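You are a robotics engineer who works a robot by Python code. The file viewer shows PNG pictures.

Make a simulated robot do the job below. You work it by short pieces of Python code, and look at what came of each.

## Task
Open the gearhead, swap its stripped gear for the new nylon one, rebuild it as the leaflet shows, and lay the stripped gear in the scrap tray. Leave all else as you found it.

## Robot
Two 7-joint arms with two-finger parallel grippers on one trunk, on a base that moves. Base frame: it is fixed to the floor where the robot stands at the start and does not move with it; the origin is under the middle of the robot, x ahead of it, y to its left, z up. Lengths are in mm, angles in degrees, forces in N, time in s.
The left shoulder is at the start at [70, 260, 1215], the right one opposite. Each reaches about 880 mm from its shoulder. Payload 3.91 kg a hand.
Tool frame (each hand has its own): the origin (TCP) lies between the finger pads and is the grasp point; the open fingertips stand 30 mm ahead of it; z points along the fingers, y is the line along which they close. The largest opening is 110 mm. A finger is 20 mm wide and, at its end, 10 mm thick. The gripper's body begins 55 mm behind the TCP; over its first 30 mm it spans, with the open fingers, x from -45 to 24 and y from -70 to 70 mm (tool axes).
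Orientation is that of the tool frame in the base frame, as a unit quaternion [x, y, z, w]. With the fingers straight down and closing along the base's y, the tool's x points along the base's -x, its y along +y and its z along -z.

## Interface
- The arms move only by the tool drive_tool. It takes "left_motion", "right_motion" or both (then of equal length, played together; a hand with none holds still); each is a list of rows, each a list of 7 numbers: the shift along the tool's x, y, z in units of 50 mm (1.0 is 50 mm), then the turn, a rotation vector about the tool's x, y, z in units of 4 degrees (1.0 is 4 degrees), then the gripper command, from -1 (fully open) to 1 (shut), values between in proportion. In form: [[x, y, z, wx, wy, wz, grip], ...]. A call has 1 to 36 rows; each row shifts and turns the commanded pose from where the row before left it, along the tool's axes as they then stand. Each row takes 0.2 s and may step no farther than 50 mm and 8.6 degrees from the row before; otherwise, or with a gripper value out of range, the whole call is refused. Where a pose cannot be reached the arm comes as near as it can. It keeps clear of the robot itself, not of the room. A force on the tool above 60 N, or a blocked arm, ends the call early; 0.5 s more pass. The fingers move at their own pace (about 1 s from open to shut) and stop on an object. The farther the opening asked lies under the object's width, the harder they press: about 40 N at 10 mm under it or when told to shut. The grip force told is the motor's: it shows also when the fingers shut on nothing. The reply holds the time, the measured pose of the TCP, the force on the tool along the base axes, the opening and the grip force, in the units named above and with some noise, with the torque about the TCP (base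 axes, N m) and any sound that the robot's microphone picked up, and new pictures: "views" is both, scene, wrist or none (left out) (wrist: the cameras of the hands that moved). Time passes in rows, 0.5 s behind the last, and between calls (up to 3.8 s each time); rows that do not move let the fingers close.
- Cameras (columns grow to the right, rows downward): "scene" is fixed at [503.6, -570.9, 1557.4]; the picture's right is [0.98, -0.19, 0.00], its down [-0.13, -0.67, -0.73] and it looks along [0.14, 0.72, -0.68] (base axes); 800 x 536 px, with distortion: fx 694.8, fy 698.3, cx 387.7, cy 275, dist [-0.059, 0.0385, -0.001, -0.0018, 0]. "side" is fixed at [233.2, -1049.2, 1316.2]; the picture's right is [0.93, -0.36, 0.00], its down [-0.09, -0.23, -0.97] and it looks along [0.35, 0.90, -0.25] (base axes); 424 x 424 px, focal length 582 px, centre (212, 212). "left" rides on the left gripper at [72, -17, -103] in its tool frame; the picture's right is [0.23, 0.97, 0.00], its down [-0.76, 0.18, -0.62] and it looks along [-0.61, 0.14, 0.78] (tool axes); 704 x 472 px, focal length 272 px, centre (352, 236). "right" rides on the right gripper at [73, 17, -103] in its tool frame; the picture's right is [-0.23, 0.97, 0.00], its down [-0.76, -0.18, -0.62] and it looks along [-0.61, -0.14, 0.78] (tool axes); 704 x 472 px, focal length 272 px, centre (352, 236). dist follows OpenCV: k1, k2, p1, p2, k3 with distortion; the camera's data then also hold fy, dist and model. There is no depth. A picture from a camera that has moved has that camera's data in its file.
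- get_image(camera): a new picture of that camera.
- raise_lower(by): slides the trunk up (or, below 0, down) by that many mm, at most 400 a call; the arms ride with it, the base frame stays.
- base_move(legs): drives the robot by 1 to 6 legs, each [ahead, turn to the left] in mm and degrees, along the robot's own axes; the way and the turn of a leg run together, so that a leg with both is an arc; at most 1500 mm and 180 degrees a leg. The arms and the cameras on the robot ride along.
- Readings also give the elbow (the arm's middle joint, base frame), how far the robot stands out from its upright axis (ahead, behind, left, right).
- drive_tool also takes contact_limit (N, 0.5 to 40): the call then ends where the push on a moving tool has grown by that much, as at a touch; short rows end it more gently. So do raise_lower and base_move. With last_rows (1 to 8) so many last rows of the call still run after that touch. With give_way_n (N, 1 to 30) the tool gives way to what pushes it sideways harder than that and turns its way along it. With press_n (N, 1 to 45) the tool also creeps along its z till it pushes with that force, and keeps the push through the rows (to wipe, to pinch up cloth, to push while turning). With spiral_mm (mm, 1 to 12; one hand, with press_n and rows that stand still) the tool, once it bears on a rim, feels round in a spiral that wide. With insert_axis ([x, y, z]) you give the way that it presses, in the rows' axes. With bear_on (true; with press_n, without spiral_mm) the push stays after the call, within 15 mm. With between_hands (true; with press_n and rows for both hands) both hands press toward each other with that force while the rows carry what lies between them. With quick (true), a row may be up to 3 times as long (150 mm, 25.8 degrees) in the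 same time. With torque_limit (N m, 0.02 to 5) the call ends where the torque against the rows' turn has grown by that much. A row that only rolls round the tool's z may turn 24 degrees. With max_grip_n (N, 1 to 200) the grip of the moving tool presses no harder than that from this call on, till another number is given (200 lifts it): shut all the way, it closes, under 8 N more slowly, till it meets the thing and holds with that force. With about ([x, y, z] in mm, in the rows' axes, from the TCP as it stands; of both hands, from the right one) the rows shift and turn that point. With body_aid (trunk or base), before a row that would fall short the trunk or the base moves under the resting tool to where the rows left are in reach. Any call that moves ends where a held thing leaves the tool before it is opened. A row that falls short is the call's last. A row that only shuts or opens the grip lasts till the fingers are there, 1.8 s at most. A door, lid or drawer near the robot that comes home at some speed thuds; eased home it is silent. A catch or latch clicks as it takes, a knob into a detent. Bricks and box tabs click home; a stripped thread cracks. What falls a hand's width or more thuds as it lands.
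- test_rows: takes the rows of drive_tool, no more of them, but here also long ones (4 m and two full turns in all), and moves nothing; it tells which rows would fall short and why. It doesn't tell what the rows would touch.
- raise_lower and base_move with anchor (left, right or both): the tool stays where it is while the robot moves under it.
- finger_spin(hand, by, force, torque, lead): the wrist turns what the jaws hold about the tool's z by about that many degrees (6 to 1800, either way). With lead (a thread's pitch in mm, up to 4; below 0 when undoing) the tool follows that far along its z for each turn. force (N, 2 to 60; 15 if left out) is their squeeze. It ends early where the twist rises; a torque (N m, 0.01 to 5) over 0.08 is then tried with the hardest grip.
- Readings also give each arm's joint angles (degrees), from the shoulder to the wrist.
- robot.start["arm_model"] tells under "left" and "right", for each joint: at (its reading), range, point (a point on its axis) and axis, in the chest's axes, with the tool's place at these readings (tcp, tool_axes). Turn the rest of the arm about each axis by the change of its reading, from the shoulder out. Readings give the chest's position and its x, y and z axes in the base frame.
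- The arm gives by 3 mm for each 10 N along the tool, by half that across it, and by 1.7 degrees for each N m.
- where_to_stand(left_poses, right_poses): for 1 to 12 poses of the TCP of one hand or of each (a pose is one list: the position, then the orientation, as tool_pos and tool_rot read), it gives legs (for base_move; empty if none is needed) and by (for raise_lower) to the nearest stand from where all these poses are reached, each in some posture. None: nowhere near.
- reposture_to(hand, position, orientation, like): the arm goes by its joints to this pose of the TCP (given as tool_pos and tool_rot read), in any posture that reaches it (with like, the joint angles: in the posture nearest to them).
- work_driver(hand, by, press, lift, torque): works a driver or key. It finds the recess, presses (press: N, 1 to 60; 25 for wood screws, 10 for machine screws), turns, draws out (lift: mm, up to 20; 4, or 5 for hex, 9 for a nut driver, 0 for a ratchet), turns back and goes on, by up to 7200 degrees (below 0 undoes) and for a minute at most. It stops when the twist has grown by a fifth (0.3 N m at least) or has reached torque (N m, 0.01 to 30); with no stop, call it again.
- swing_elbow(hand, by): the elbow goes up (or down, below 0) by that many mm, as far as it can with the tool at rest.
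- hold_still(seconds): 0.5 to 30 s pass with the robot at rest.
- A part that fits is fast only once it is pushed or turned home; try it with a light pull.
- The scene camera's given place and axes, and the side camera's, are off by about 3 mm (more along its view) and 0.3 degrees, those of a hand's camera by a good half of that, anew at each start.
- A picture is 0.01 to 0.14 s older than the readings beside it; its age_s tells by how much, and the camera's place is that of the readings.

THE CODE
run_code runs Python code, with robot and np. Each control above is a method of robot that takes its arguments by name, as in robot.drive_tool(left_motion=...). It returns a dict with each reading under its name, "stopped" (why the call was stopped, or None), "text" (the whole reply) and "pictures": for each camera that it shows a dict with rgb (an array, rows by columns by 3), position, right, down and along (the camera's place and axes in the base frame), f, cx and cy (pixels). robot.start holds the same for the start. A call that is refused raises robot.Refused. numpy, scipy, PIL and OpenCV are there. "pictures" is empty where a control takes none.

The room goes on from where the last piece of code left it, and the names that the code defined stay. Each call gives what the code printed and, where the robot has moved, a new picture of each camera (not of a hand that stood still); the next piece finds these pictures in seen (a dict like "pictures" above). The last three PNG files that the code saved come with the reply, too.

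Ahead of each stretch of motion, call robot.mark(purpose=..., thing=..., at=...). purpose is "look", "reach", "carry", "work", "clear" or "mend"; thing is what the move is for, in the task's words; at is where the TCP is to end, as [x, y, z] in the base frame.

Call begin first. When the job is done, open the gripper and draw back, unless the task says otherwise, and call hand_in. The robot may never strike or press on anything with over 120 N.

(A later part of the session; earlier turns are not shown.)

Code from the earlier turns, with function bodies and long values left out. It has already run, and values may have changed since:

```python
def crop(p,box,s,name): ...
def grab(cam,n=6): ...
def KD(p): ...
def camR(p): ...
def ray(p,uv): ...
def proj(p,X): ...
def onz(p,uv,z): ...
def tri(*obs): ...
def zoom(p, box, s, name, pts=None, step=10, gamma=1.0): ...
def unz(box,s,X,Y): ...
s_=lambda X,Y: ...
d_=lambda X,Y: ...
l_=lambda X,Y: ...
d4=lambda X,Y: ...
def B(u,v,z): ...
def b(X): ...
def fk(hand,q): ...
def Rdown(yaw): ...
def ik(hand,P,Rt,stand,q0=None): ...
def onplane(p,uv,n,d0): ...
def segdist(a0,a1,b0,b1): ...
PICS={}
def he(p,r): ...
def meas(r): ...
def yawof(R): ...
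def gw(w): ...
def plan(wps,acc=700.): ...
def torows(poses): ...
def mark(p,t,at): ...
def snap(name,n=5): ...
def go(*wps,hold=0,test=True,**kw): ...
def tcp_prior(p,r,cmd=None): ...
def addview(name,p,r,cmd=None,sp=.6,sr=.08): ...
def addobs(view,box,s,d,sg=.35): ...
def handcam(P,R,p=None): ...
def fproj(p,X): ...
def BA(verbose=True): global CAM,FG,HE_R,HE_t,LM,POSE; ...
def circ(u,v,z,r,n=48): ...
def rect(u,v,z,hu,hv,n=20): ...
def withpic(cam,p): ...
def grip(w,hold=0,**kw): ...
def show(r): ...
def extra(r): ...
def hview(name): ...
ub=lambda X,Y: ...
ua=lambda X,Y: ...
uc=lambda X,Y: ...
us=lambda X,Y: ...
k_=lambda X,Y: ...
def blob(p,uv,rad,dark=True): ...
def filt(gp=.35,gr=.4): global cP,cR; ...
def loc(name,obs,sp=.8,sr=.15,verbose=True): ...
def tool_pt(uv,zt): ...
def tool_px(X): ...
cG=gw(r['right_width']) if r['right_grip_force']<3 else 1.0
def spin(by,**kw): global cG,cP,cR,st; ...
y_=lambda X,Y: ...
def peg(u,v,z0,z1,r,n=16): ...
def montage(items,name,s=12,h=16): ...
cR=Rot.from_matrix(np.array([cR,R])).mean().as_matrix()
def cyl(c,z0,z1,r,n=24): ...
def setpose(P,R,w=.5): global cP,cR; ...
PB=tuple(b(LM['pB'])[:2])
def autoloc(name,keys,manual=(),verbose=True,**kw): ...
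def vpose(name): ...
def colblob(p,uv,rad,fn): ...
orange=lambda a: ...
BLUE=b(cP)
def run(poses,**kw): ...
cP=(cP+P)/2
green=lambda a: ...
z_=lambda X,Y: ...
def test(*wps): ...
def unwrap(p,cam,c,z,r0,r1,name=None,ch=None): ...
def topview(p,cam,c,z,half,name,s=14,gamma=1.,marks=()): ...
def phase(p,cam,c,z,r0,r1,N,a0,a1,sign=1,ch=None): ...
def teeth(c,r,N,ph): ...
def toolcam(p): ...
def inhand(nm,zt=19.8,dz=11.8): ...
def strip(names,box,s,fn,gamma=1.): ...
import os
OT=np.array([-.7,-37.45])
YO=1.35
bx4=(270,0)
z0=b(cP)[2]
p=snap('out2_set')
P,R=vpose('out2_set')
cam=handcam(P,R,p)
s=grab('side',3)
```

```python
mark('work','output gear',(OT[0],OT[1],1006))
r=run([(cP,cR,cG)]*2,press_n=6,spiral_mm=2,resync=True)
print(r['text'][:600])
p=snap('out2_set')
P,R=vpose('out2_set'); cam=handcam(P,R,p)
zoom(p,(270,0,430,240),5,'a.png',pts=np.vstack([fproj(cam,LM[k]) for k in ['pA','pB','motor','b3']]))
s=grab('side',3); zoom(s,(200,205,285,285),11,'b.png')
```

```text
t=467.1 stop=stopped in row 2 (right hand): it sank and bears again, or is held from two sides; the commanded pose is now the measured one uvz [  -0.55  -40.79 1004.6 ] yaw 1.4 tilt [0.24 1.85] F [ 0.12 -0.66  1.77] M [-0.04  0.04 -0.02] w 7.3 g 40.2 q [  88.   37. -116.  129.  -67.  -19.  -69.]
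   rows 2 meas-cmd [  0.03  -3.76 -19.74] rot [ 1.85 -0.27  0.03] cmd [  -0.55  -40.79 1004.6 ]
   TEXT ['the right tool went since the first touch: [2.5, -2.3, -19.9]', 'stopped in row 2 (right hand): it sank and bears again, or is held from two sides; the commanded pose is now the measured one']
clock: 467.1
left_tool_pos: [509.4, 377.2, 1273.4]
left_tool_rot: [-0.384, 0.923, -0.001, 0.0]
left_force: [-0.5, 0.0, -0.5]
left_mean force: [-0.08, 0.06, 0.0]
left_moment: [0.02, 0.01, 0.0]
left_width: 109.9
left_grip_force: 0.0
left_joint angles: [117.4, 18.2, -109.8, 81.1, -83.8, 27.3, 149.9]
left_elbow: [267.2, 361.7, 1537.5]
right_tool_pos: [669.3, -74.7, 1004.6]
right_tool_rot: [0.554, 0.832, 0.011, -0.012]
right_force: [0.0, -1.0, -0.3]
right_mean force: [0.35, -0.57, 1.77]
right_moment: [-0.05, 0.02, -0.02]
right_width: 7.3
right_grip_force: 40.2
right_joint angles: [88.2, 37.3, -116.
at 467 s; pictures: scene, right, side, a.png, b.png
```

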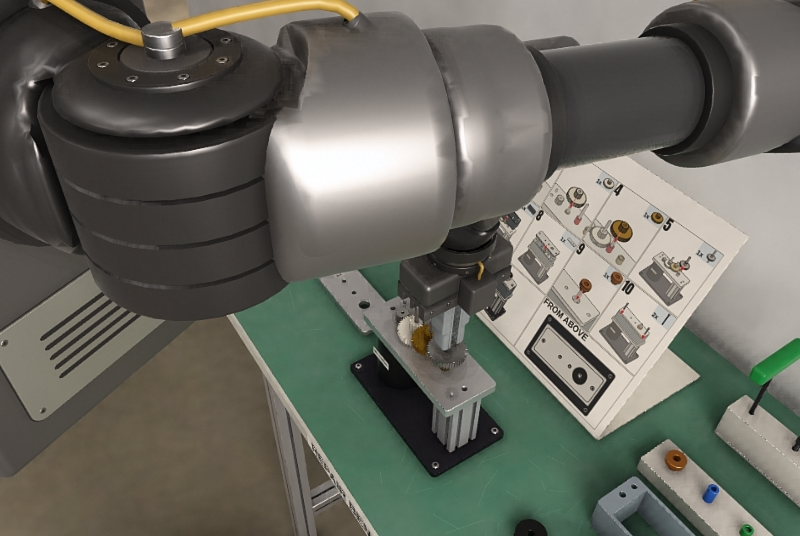

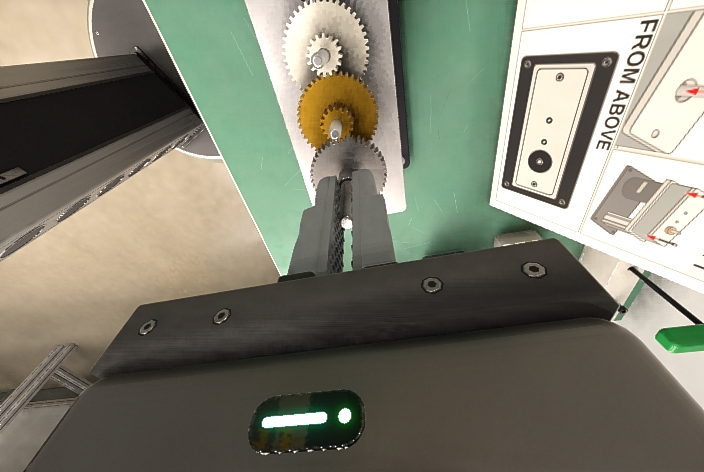

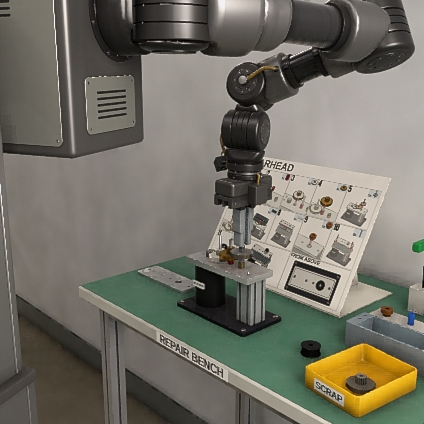

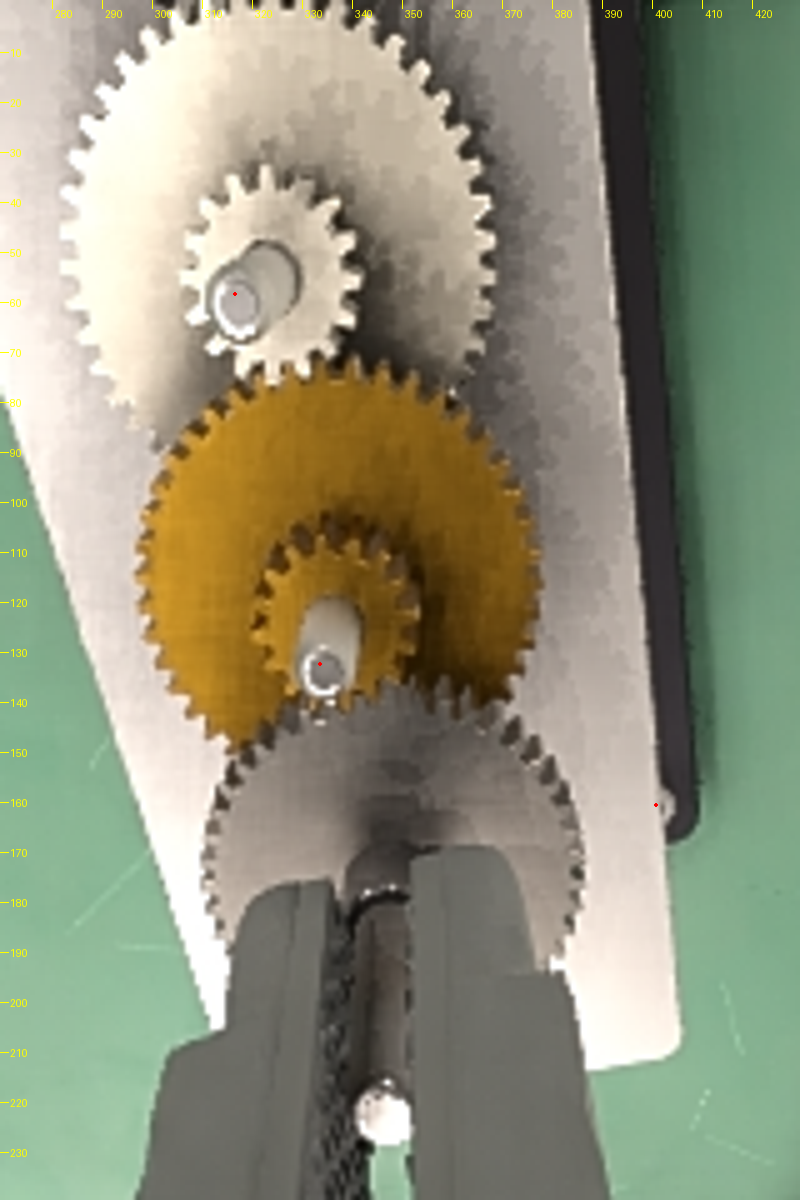

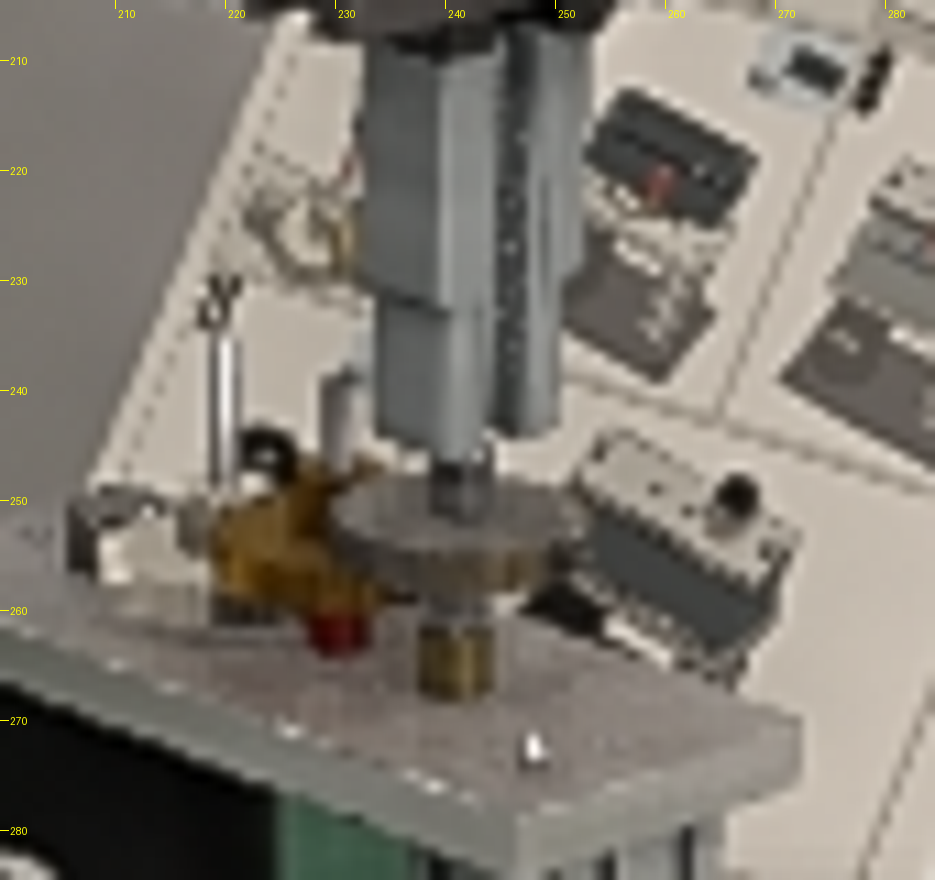

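```python
P,R,cam=autoloc('out2_set',[],[('pA',unz(bx4,5,236,302),.3),('pB',unz(bx4,5,323,672),.3)])
setpose(P,R,1.0); z0=b(cP)[2]
r=go(dict(p=(-.75,-37.6,z0+.2),yaw=1.4,v=6),contact_limit=8)
mark('clear','output gear',(OT[0],OT[1],1060))
r=grip(24)
p=snap('out2_rel')
P,R=vpose('out2_rel'); cam=handcam(P,R,p)
strip(['out2_rel','out_low'],(270,20,430,250),5,'a.png'); os.remove('t.png')
s=grab('side',3); zoom(s,(200,205,285,285),11,'b.png')
```

```text
loc [  -0.77  -40.12 1004.07] yaw 1.36 tilt [0.26 1.84] prior [  -0.63  -40.66 1004.57] res [ 0.5  0.1 -0.7 -0.3]
t=468.0 stop=None uvz [  -0.63  -38.5  1004.2 ] yaw 1.5 tilt [ 0.32 -0.06] F [-0.24 -0.34 -1.5 ] M [-0.07  0.01  0.  ] w 7.3 g 39.9 q [  89.   35. -116.  128.  -69.  -18.  -67.]
   rows 3 meas-cmd [ 0.12 -0.9  -0.07] rot [-0.06 -0.32  0.14] cmd [  -0.75  -37.6  1004.27]
t=468.8 stop=None uvz [   0.75  -37.43 1004.2 ] yaw 1.5 tilt [ 0.32 -0.06] F [-0.06 -0.35 -0.32] M [-0.01  0.03 -0.01] w 24.2 g 0.0 q [  88.   35. -116.  128.  -69.  -18.  -68.]
   rows 1 meas-cmd [ 1.5   0.17 -0.07] rot [-0.06 -0.32  0.14] cmd [  -0.75  -37.6  1004.27]
at 469 s; pictures: scene, right, side, a.png, b.png
```

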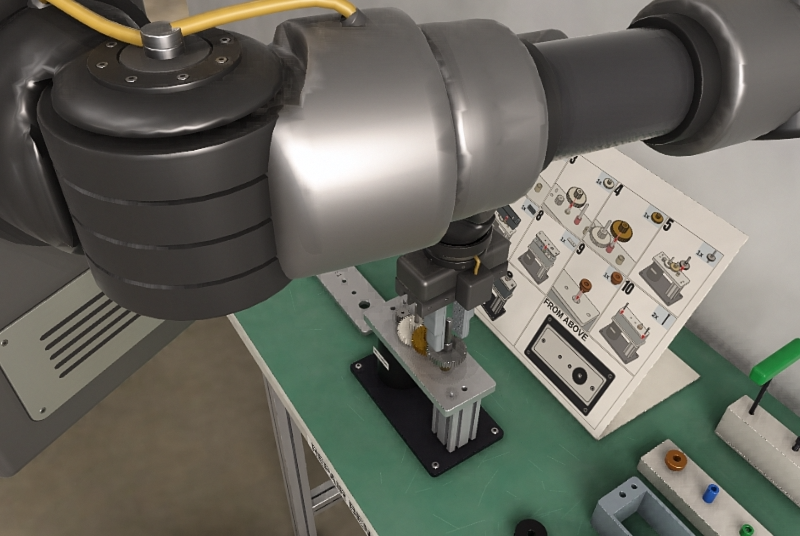

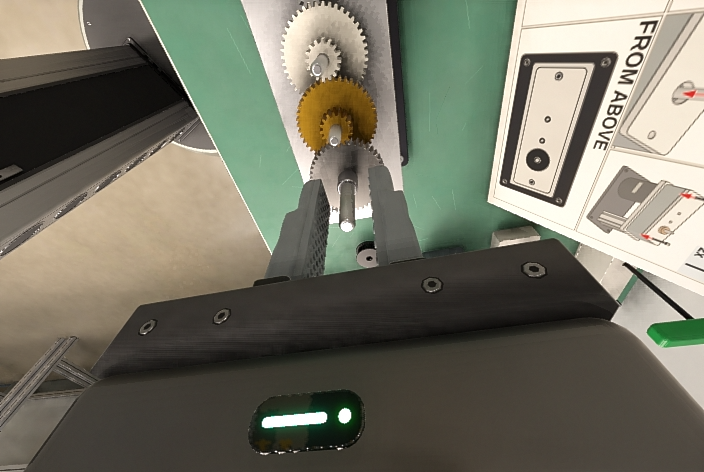

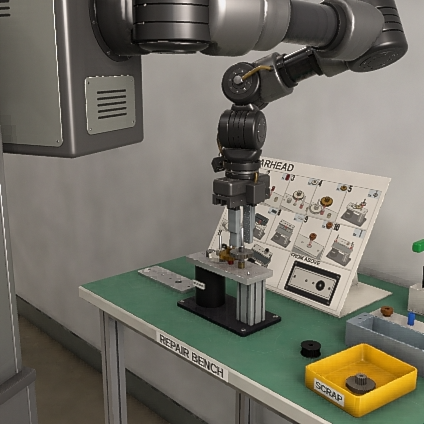

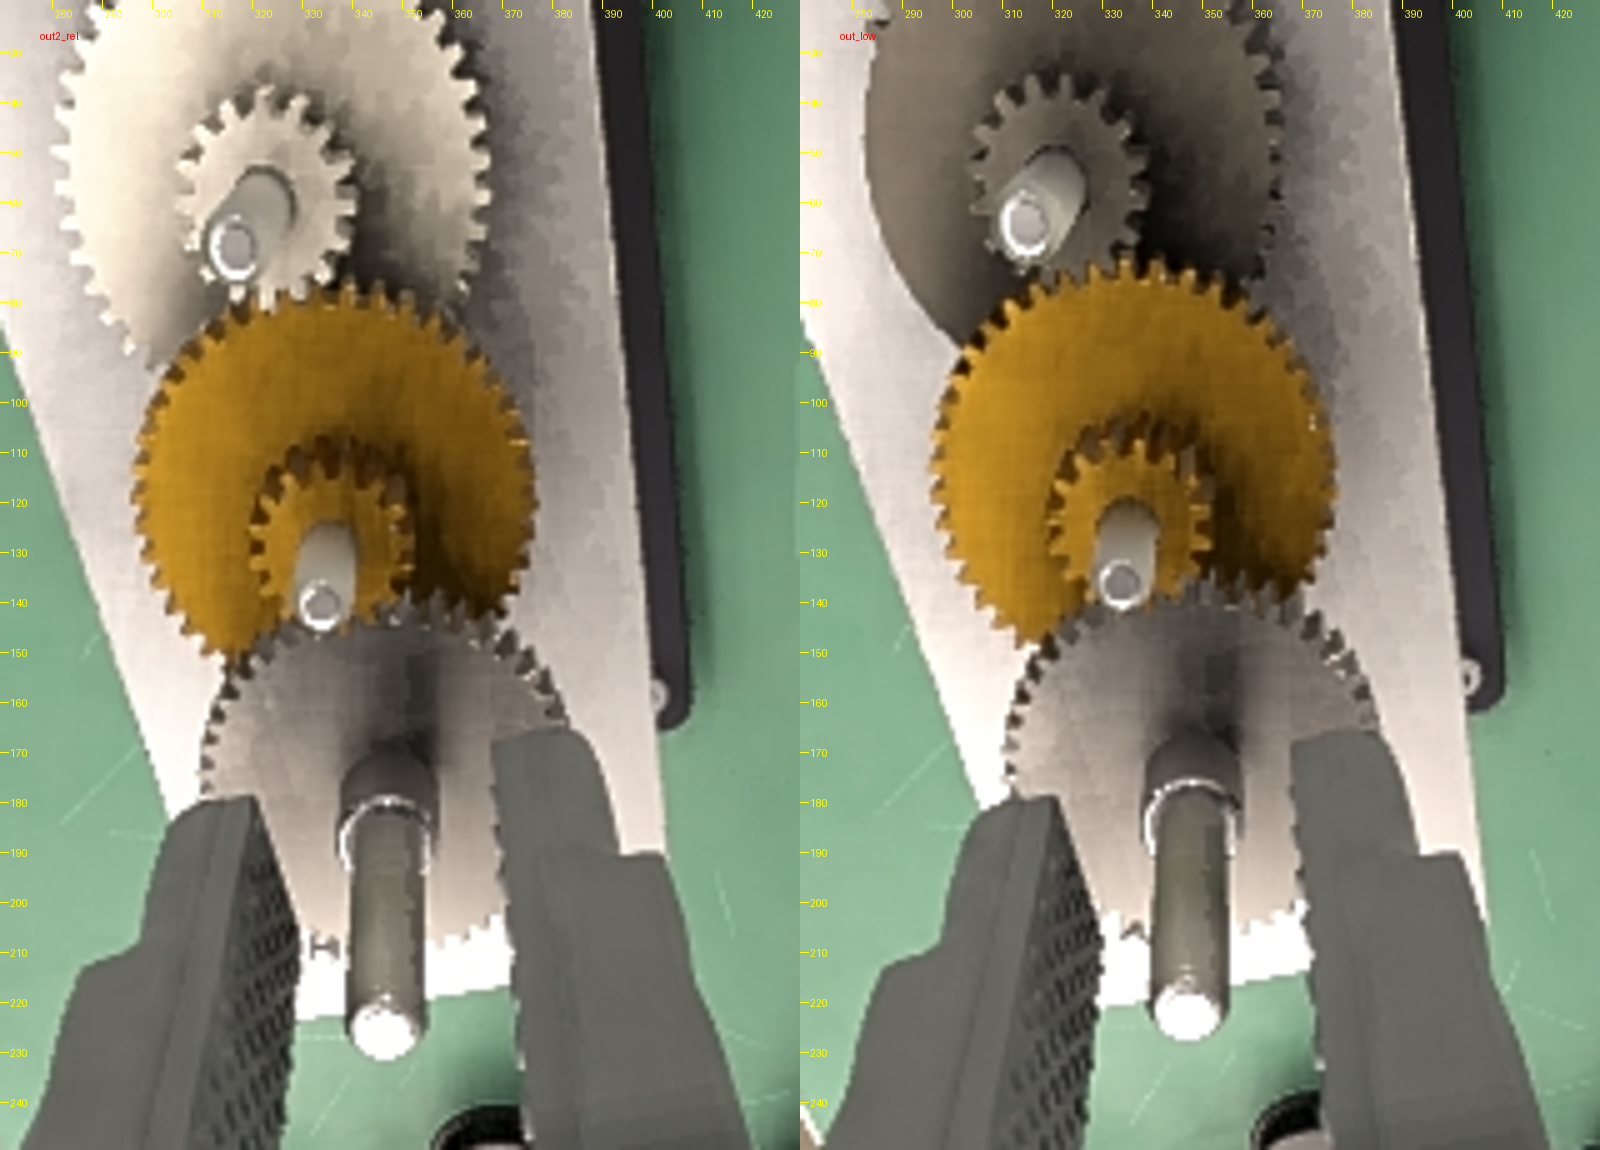

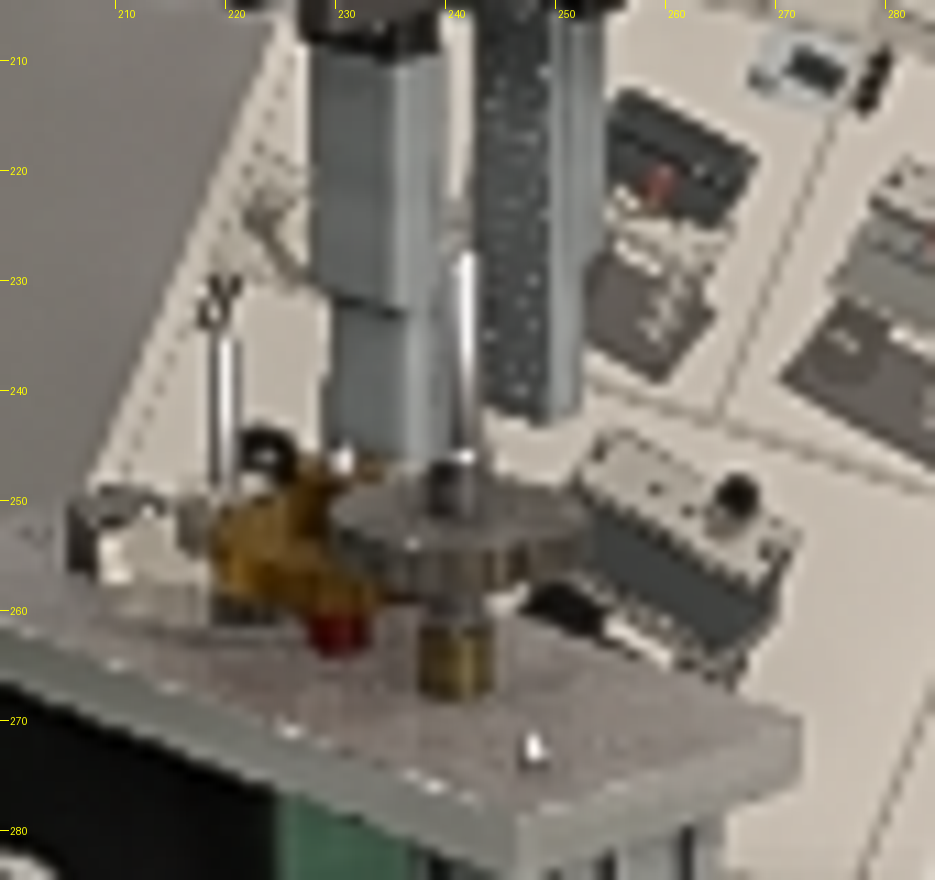

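```python
u0,v0,z0=b(cP); filt(.3,.5)
mark('reach','blue spacer',BLUE)
r=go(dict(p=(u0,v0,1030),keep=True,v=100),dict(p=(u0,v0,1062),yaw=1,r=16),dict(p=(183.7,-301.2,1020),yaw=0,r=60,w=24),dict(p=(183.7,-301.2,910),yaw=0,v=180),dict(p=(183.7,-301.2,900),yaw=0,v=25))
p=snap('blue2_pre')
strip(['blue2_pre','blue_rel','blue_set2'],(295,100,405,260),5,'a.png'); 
strip(['blue_low','blue_grip','blue_peg'],(295,100,405,260),5,'b.png'); os.remove('t.png')
for n in ['blue_low','blue_grip','blue_peg','blue_set2','blue_rel','green_grip','green_set','green_rel']: print(n,b(vpose(n)[0]),PICS[n][1]['right_width'])
```

```text
t=472.5 stop=None uvz [ 184.51 -301.41  899.7 ] yaw 0.0 tilt [-0.25 -0.03] F [-0.42 -0.26 -0.1 ] M [-0.02 -0.   -0.05] w 24.2 g 0.1 q [  78.   62. -122.   80.  -47.    2. -136.]
   rows 16 meas-cmd [ 0.81 -0.21 -0.3 ] rot [-0.03  0.25  0.05] cmd [ 183.7 -301.2  900. ]
blue_low [ -0.78  21.95 984.19] 25.6
blue_grip [ -0.65  22.19 984.49] 10.9
blue_peg [ 184.24 -301.78  896.89] 10.9
blue_set2 [ 183.13 -300.76  875.66] 10.9
blue_rel [ 183.25 -300.81  875.36] 23.9
green_grip [  0.32  -7.84 993.4 ] 11.0
green_set [ 182.8  -351.21  876.44] 11.0
green_rel [ 184.41 -349.26  877.97] 23.9
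at 473 s; pictures: scene, right, side, a.png, b.png
```

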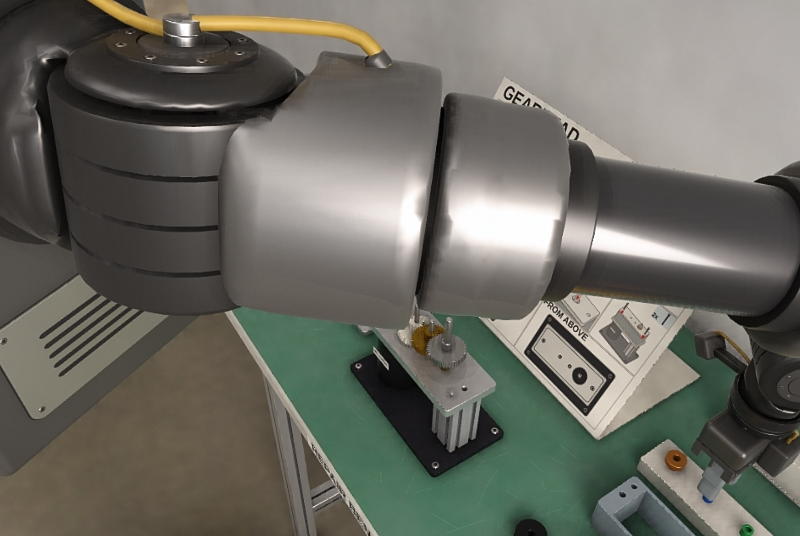

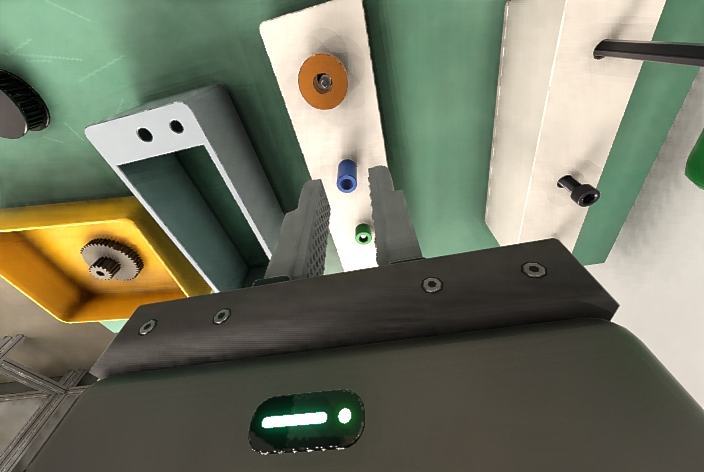

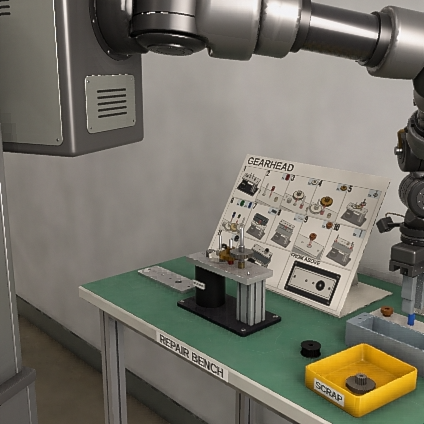

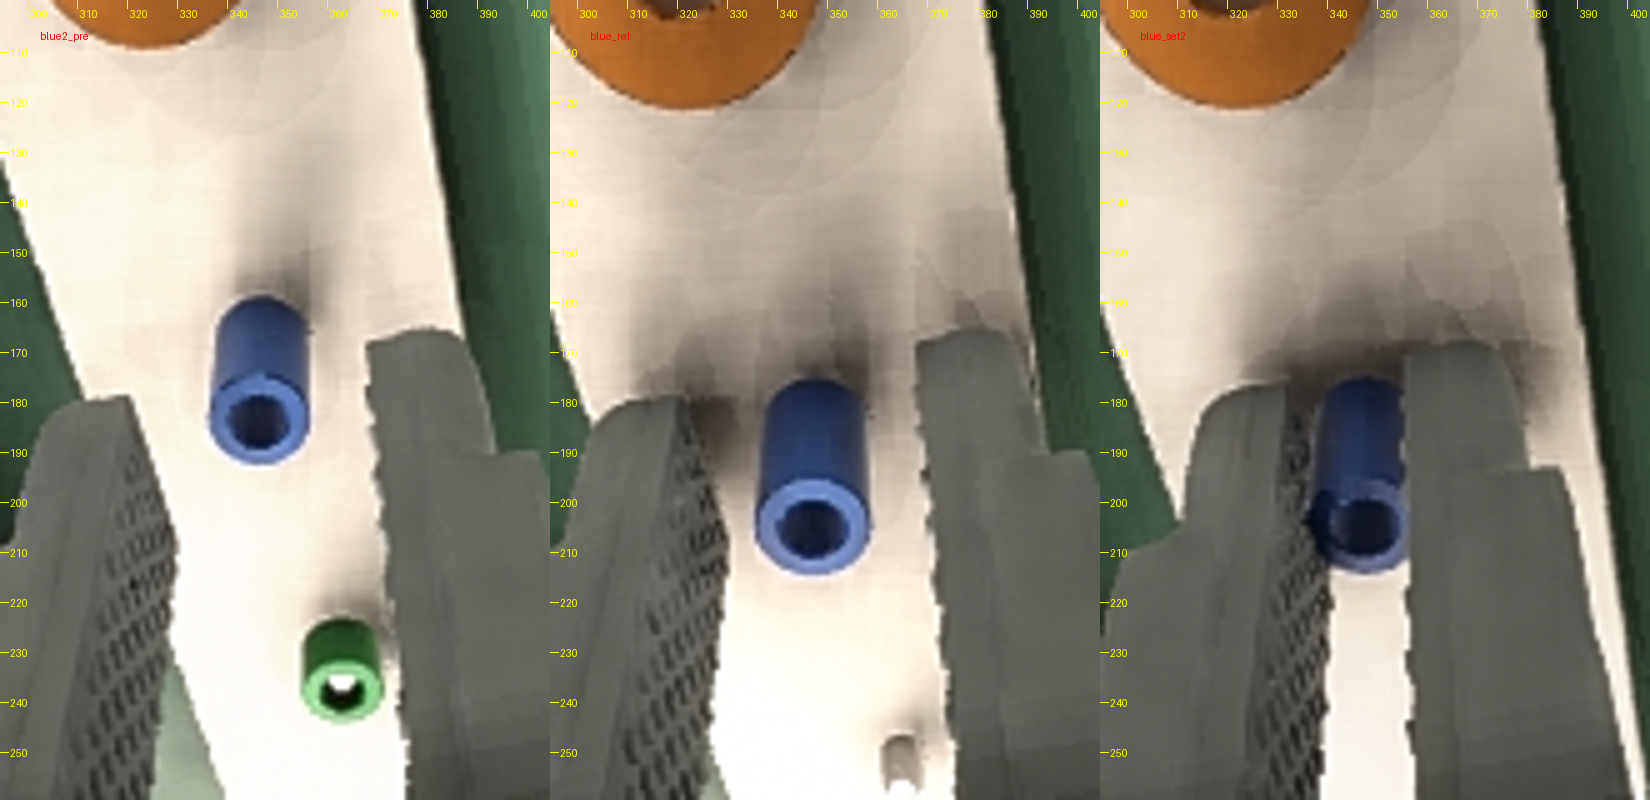

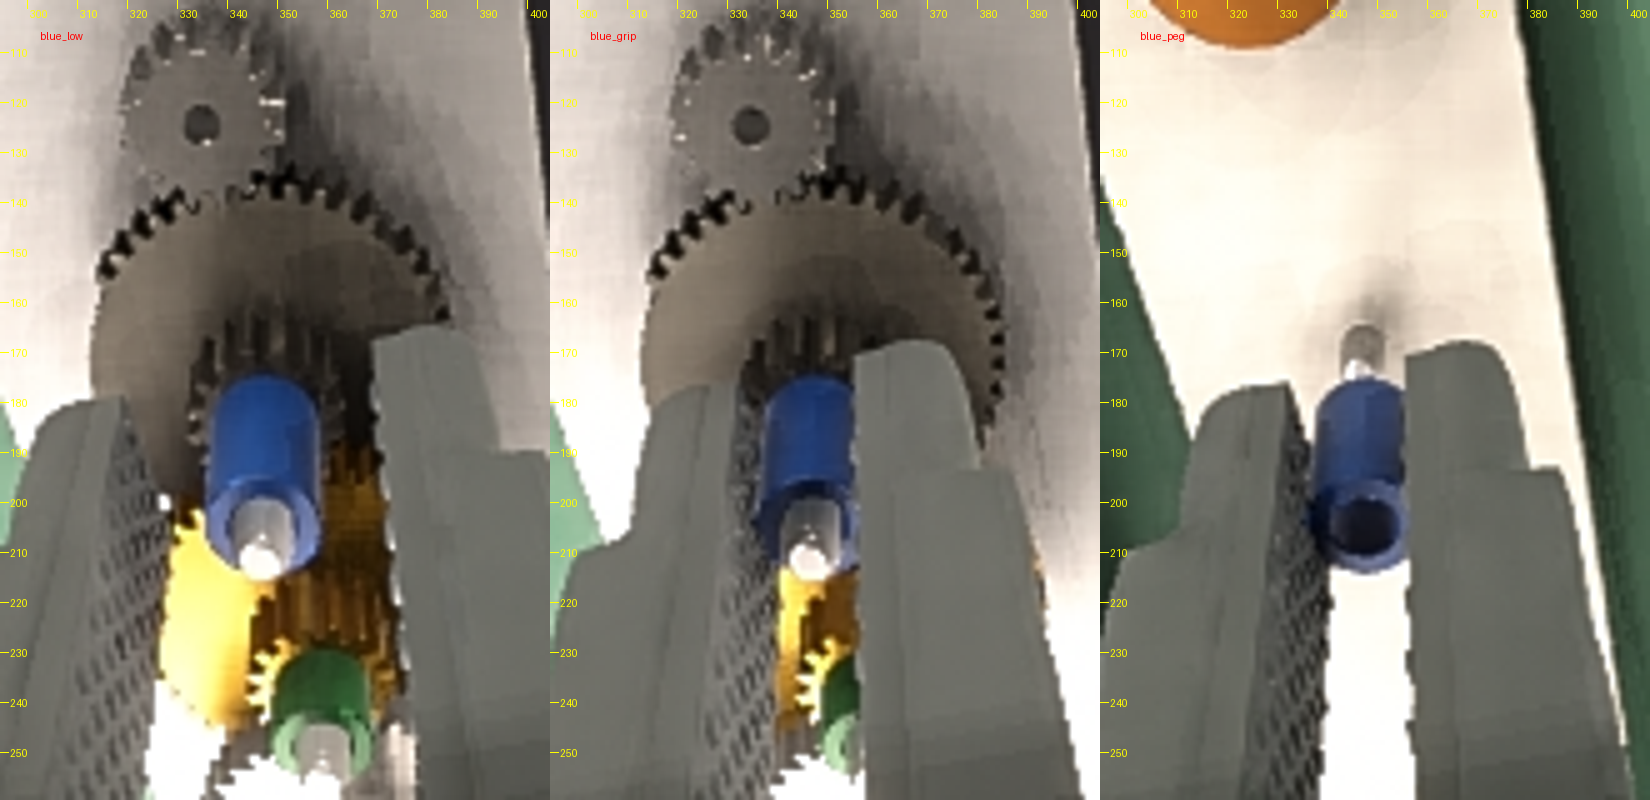

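```python
P,R=vpose('blue2_pre'); cam=handcam(P,R,PICS['blue2_pre'][0]); c=b(onz(cam,unz((295,100),5,259,419),861.8)); print(b(P),c)
c0=b(onz(handcam(*vpose('blue_rel'),PICS['blue_rel'][0]),unz((295,100),5,262,527),861.8)); print(c0)
setpose(cP+.6*(P-cP),R)
r=go(dict(p=(c[0],c[1],883),yaw=0,v=60),dict(p=(c[0],c[1],875.7),yaw=0,v=25),contact_limit=4)
p=snap('blue2_low')
qb=blob(p,(347,204.5),7.5); qr=blob(PICS['blue_rel'][0],(347,204.5),7.5); print(qb,qr,tool_pt(qb,13.7),tool_pt(qr,13.7))
t=tool_pt(qb,13.7)
if abs(t[1])<1.0 and abs(t[0])<2:
    r=grip(0,max_grip_n=200); p=snap('blue2_grip'); strip(['blue2_low','blue2_grip','blue_set2'],(295,100,405,260),5,'a.png')
else: strip(['blue2_low','blue_rel'],(295,100,405,260),5,'a.png')
os.remove('t.png')
```

```text
[ 183.93 -301.27  899.94] [ 182.51 -301.89  861.8 ]
[ 182.87 -300.76  861.8 ]
t=473.9 stop=None uvz [ 183.58 -301.05  875.9 ] yaw -0.1 tilt [-0.25 -0.03] F [ 0.38  0.71 -0.2 ] M [0.02 0.   0.  ] w 24.2 g 0.0 q [  75.   60. -122.   76.  -44.    2. -136.]
   rows 4 meas-cmd [1.07 0.84 0.2 ] rot [-0.03  0.25 -0.11] cmd [ 182.51 -301.89  875.7 ]
[347.86 206.02] [347.03 205.35] [-0.84 -0.11 13.7 ] [-0.36 -0.43 13.7 ]
t=474.7 stop=None uvz [ 183.9  -301.07  875.7 ] yaw -0.1 tilt [-0.25 -0.03] F [0.01 0.09 0.07] M [0.02 0.02 0.01] w 10.8 g 40.0 q [  74.   59. -122.   76.  -44.    2. -136.]
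   rows 1 meas-cmd [1.39 0.82 0.  ] rot [-0.03  0.25 -0.11] cmd [ 182.51 -301.89  875.7 ]
at 475 s; pictures: scene, right, side, a.png
```

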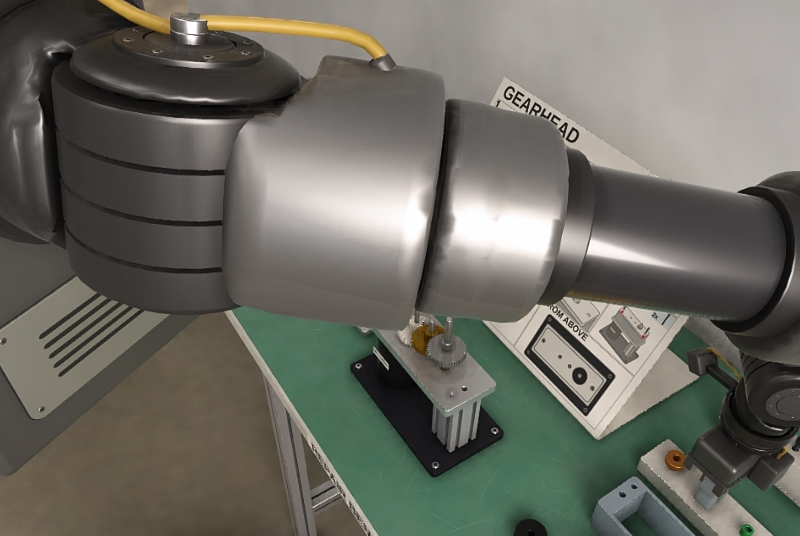

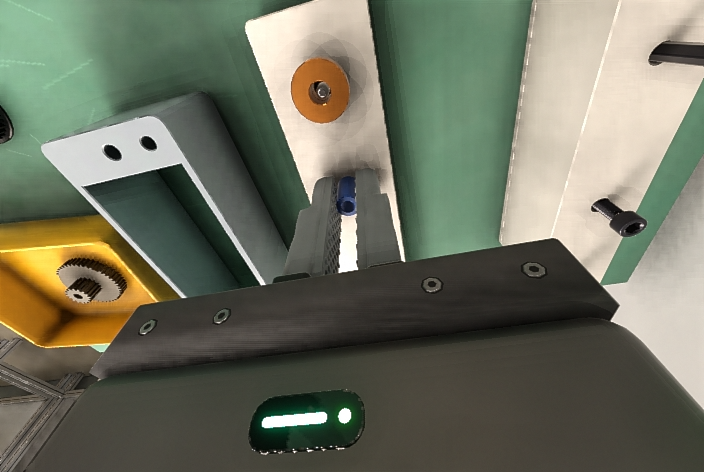

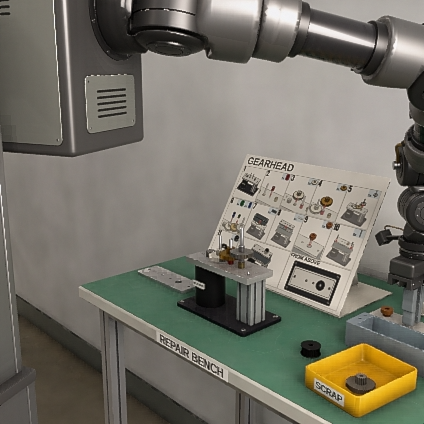

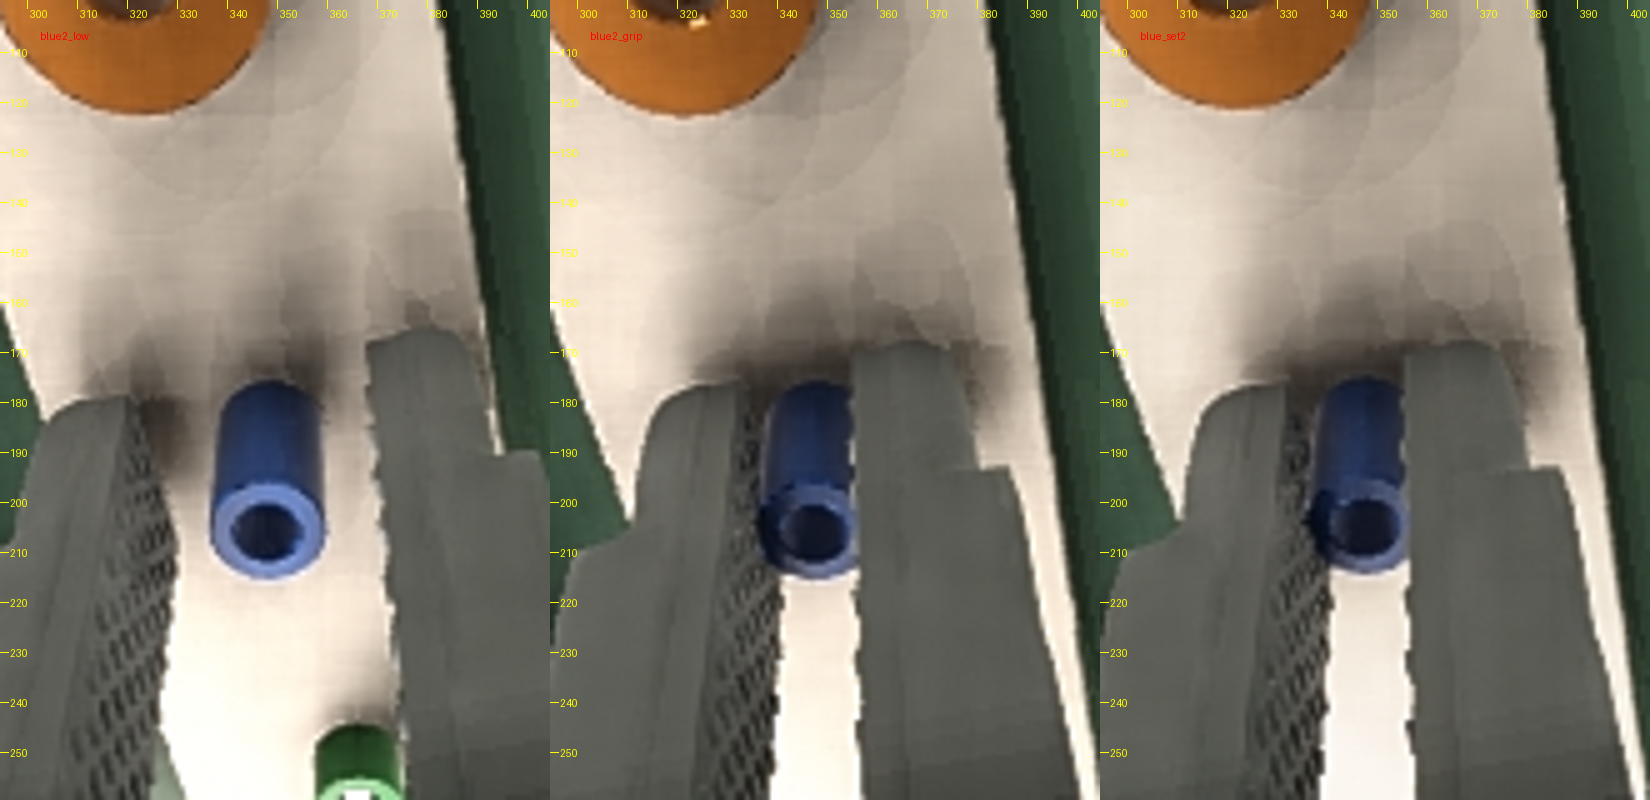

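```python
for nm,yy,zt in [('blue2_grip',380,34.8),('blue_set2',377,34.8),('blue_grip',375,34.5)]:
    print(nm,tool_pt(unz((295,100),5,266,yy),zt))
print('pin in blue_grip',tool_pt(unz((295,100),5,259,561),984.6-978.4))
u0,v0,z0=b(cP); ST=np.array([-.3,22.45])
mark('carry','blue spacer',(ST[0],ST[1],985))
r=go(dict(p=(u0,v0,z0+12),keep=True,v=50),dict(p=(u0,v0,1020),r=60),dict(p=(25,-20,1075),yaw=0,r=30),dict(p=(ST[0],ST[1],1065),yaw=0,r=15,v=150),dict(p=(ST[0],ST[1],1030),yaw=0,v=90),dict(p=(ST[0],ST[1],1019),yaw=0,v=20),hold=1)
p=snap('blue2_pin')
P,R,cam=autoloc('blue2_pin',['T1','motor','b1','b4'],[])
zoom(p,(290,80,410,260),6,'a.png',pts=np.vstack([fproj(cam,LM[k]) for k in ['pA','pB','motor','b3','shaft2']]))
s=grab('side',3); zoom(s,(190,205,275,285),11,'b.png')
```

```text
blue2_grip [ 5.55  1.08 34.8 ]
blue_set2 [ 5.9   1.17 34.8 ]
blue_grip [ 6.27  1.26 34.5 ]
pin in blue_grip [ 0.8 -0.4  6.2]
t=478.9 stop=None uvz [  -0.74   21.22 1017.7 ] yaw 0.0 tilt [-0.16  0.03] F [ 0.31  0.52 -0.2 ] M [ 0.    0.   -0.02] w 10.7 g 40.1 q [  92.   26. -116.  123.  -68.  -12.  -61.]
   rows 20 meas-cmd [-0.44 -1.23 -1.3 ] rot [0.03 0.16 0.05] cmd [  -0.3    22.45 1019.  ]
loc [  -0.38   21.18 1017.72] yaw 0.02 tilt [-0.08  0.07] prior [  -0.76   21.31 1017.64] res [ 0.1  0.1  0.2 -0.  -0.3 -0.4  0.2  0.2]
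at 479 s; pictures: scene, right, side, a.png, b.png
```

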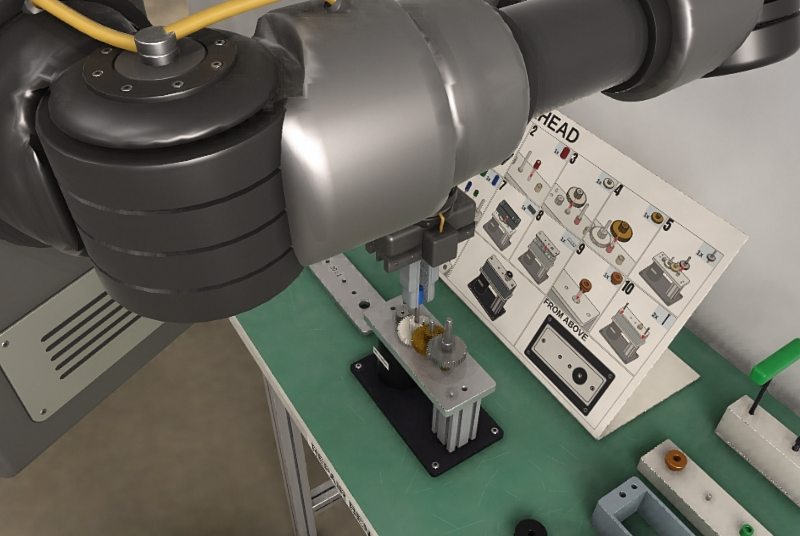

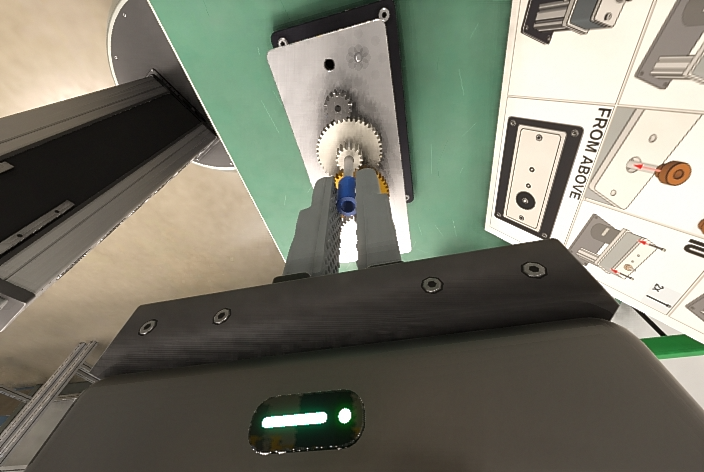

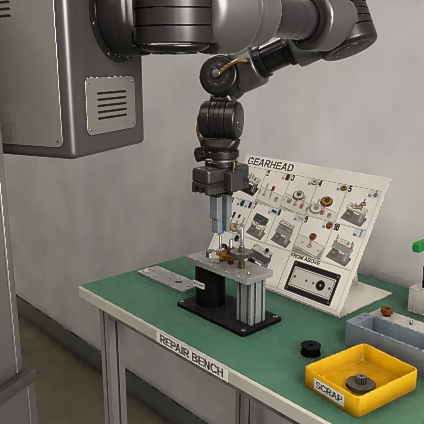

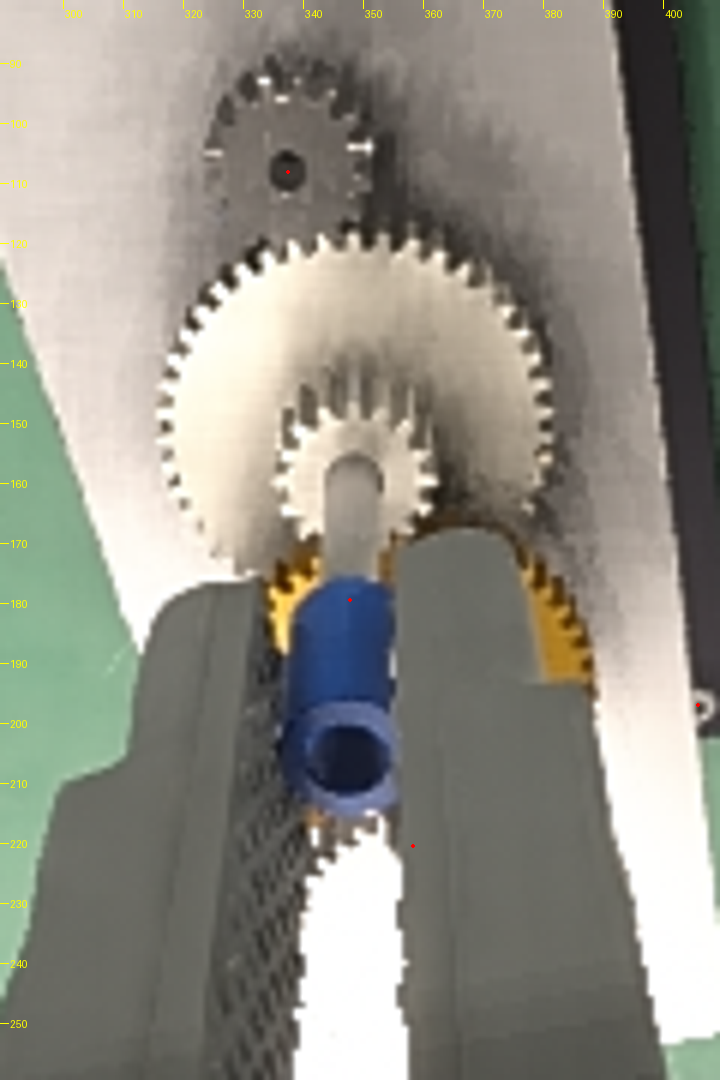

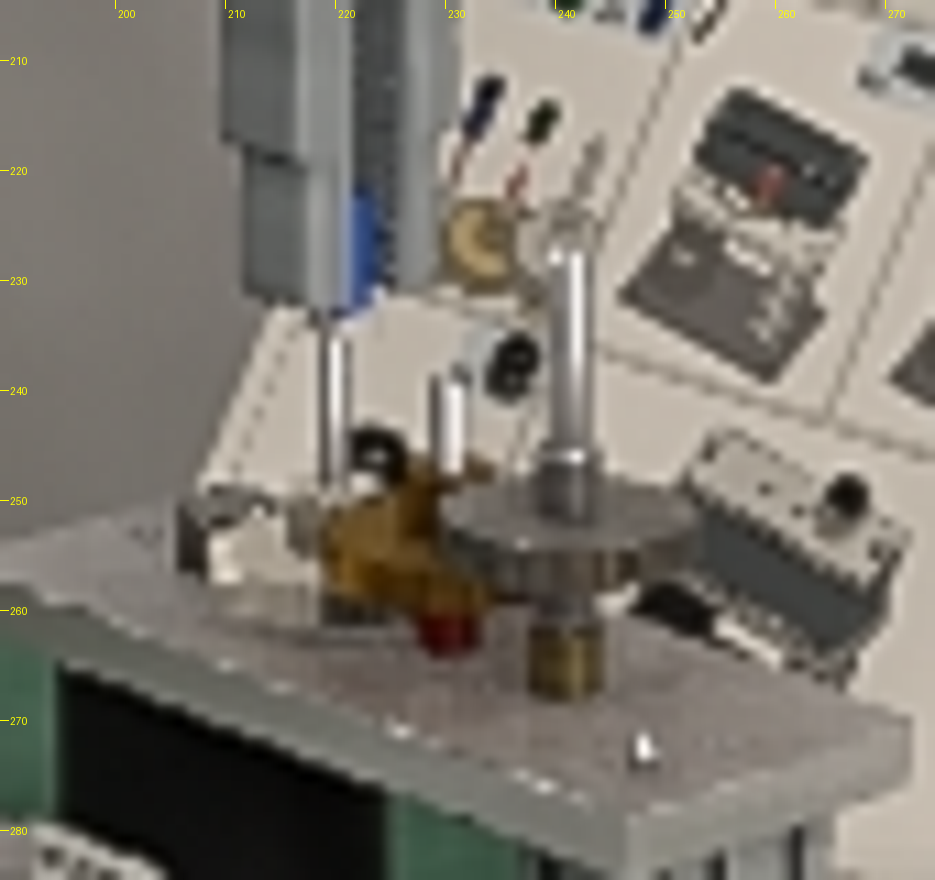

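```python
ST=np.array([-.2,22.3])
setpose(cP+.7*(P-cP),R); z0=b(cP)[2]
r=go(dict(p=(ST[0],ST[1],z0-1.5),yaw=0,v=6),dict(p=(ST[0],ST[1],1009),yaw=0,v=11),dict(p=(ST[0],ST[1],991),yaw=0,v=22),dict(p=(ST[0],ST[1],981),yaw=0,v=12),contact_limit=6)
p=snap('blue2_set')
P,R,cam=autoloc('blue2_set',['T1','motor','b1','b4'],[])
zoom(p,(290,80,410,260),6,'a.png',pts=np.vstack([fproj(cam,LM[k]) for k in ['pA','pB','motor','b3','shaft2']]))
s=grab('side',3); zoom(s,(190,205,275,285),11,'b.png')
```

```text
t=482.3 stop=stopped in row 14 (right hand): the force on the tool changed by as much as was asked; the commanded pose now lies on the row's line, as far along as the tool got uvz [ -1.19  21.72 984.9 ] yaw 0.0 tilt [-0.09 -0.06] F [0.37 0.39 0.5 ] M [0.04 0.02 0.  ] w 10.7 g 39.8 q [  87.   25. -118.  119.  -65.  -16.  -65.]
   rows 14 meas-cmd [-0.99 -0.58  3.9 ] rot [-0.06  0.09  0.05] cmd [ -0.2  22.3 984.9]
   TEXT ["stopped in row 14 (right hand): the force on the tool changed by as much as was asked; the commanded pose now lies on the row's line, as far along as the tool got"]
loc [ -0.42  22.12 984.55] yaw -0.04 tilt [-0.08  0.04] prior [ -1.22  21.92 984.6 ] res [ 0.1 -0.1  0.3  0.3 -0.1 -0.7 -0.2  0.4]
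at 482 s; pictures: scene, right, side, a.png, b.png
```

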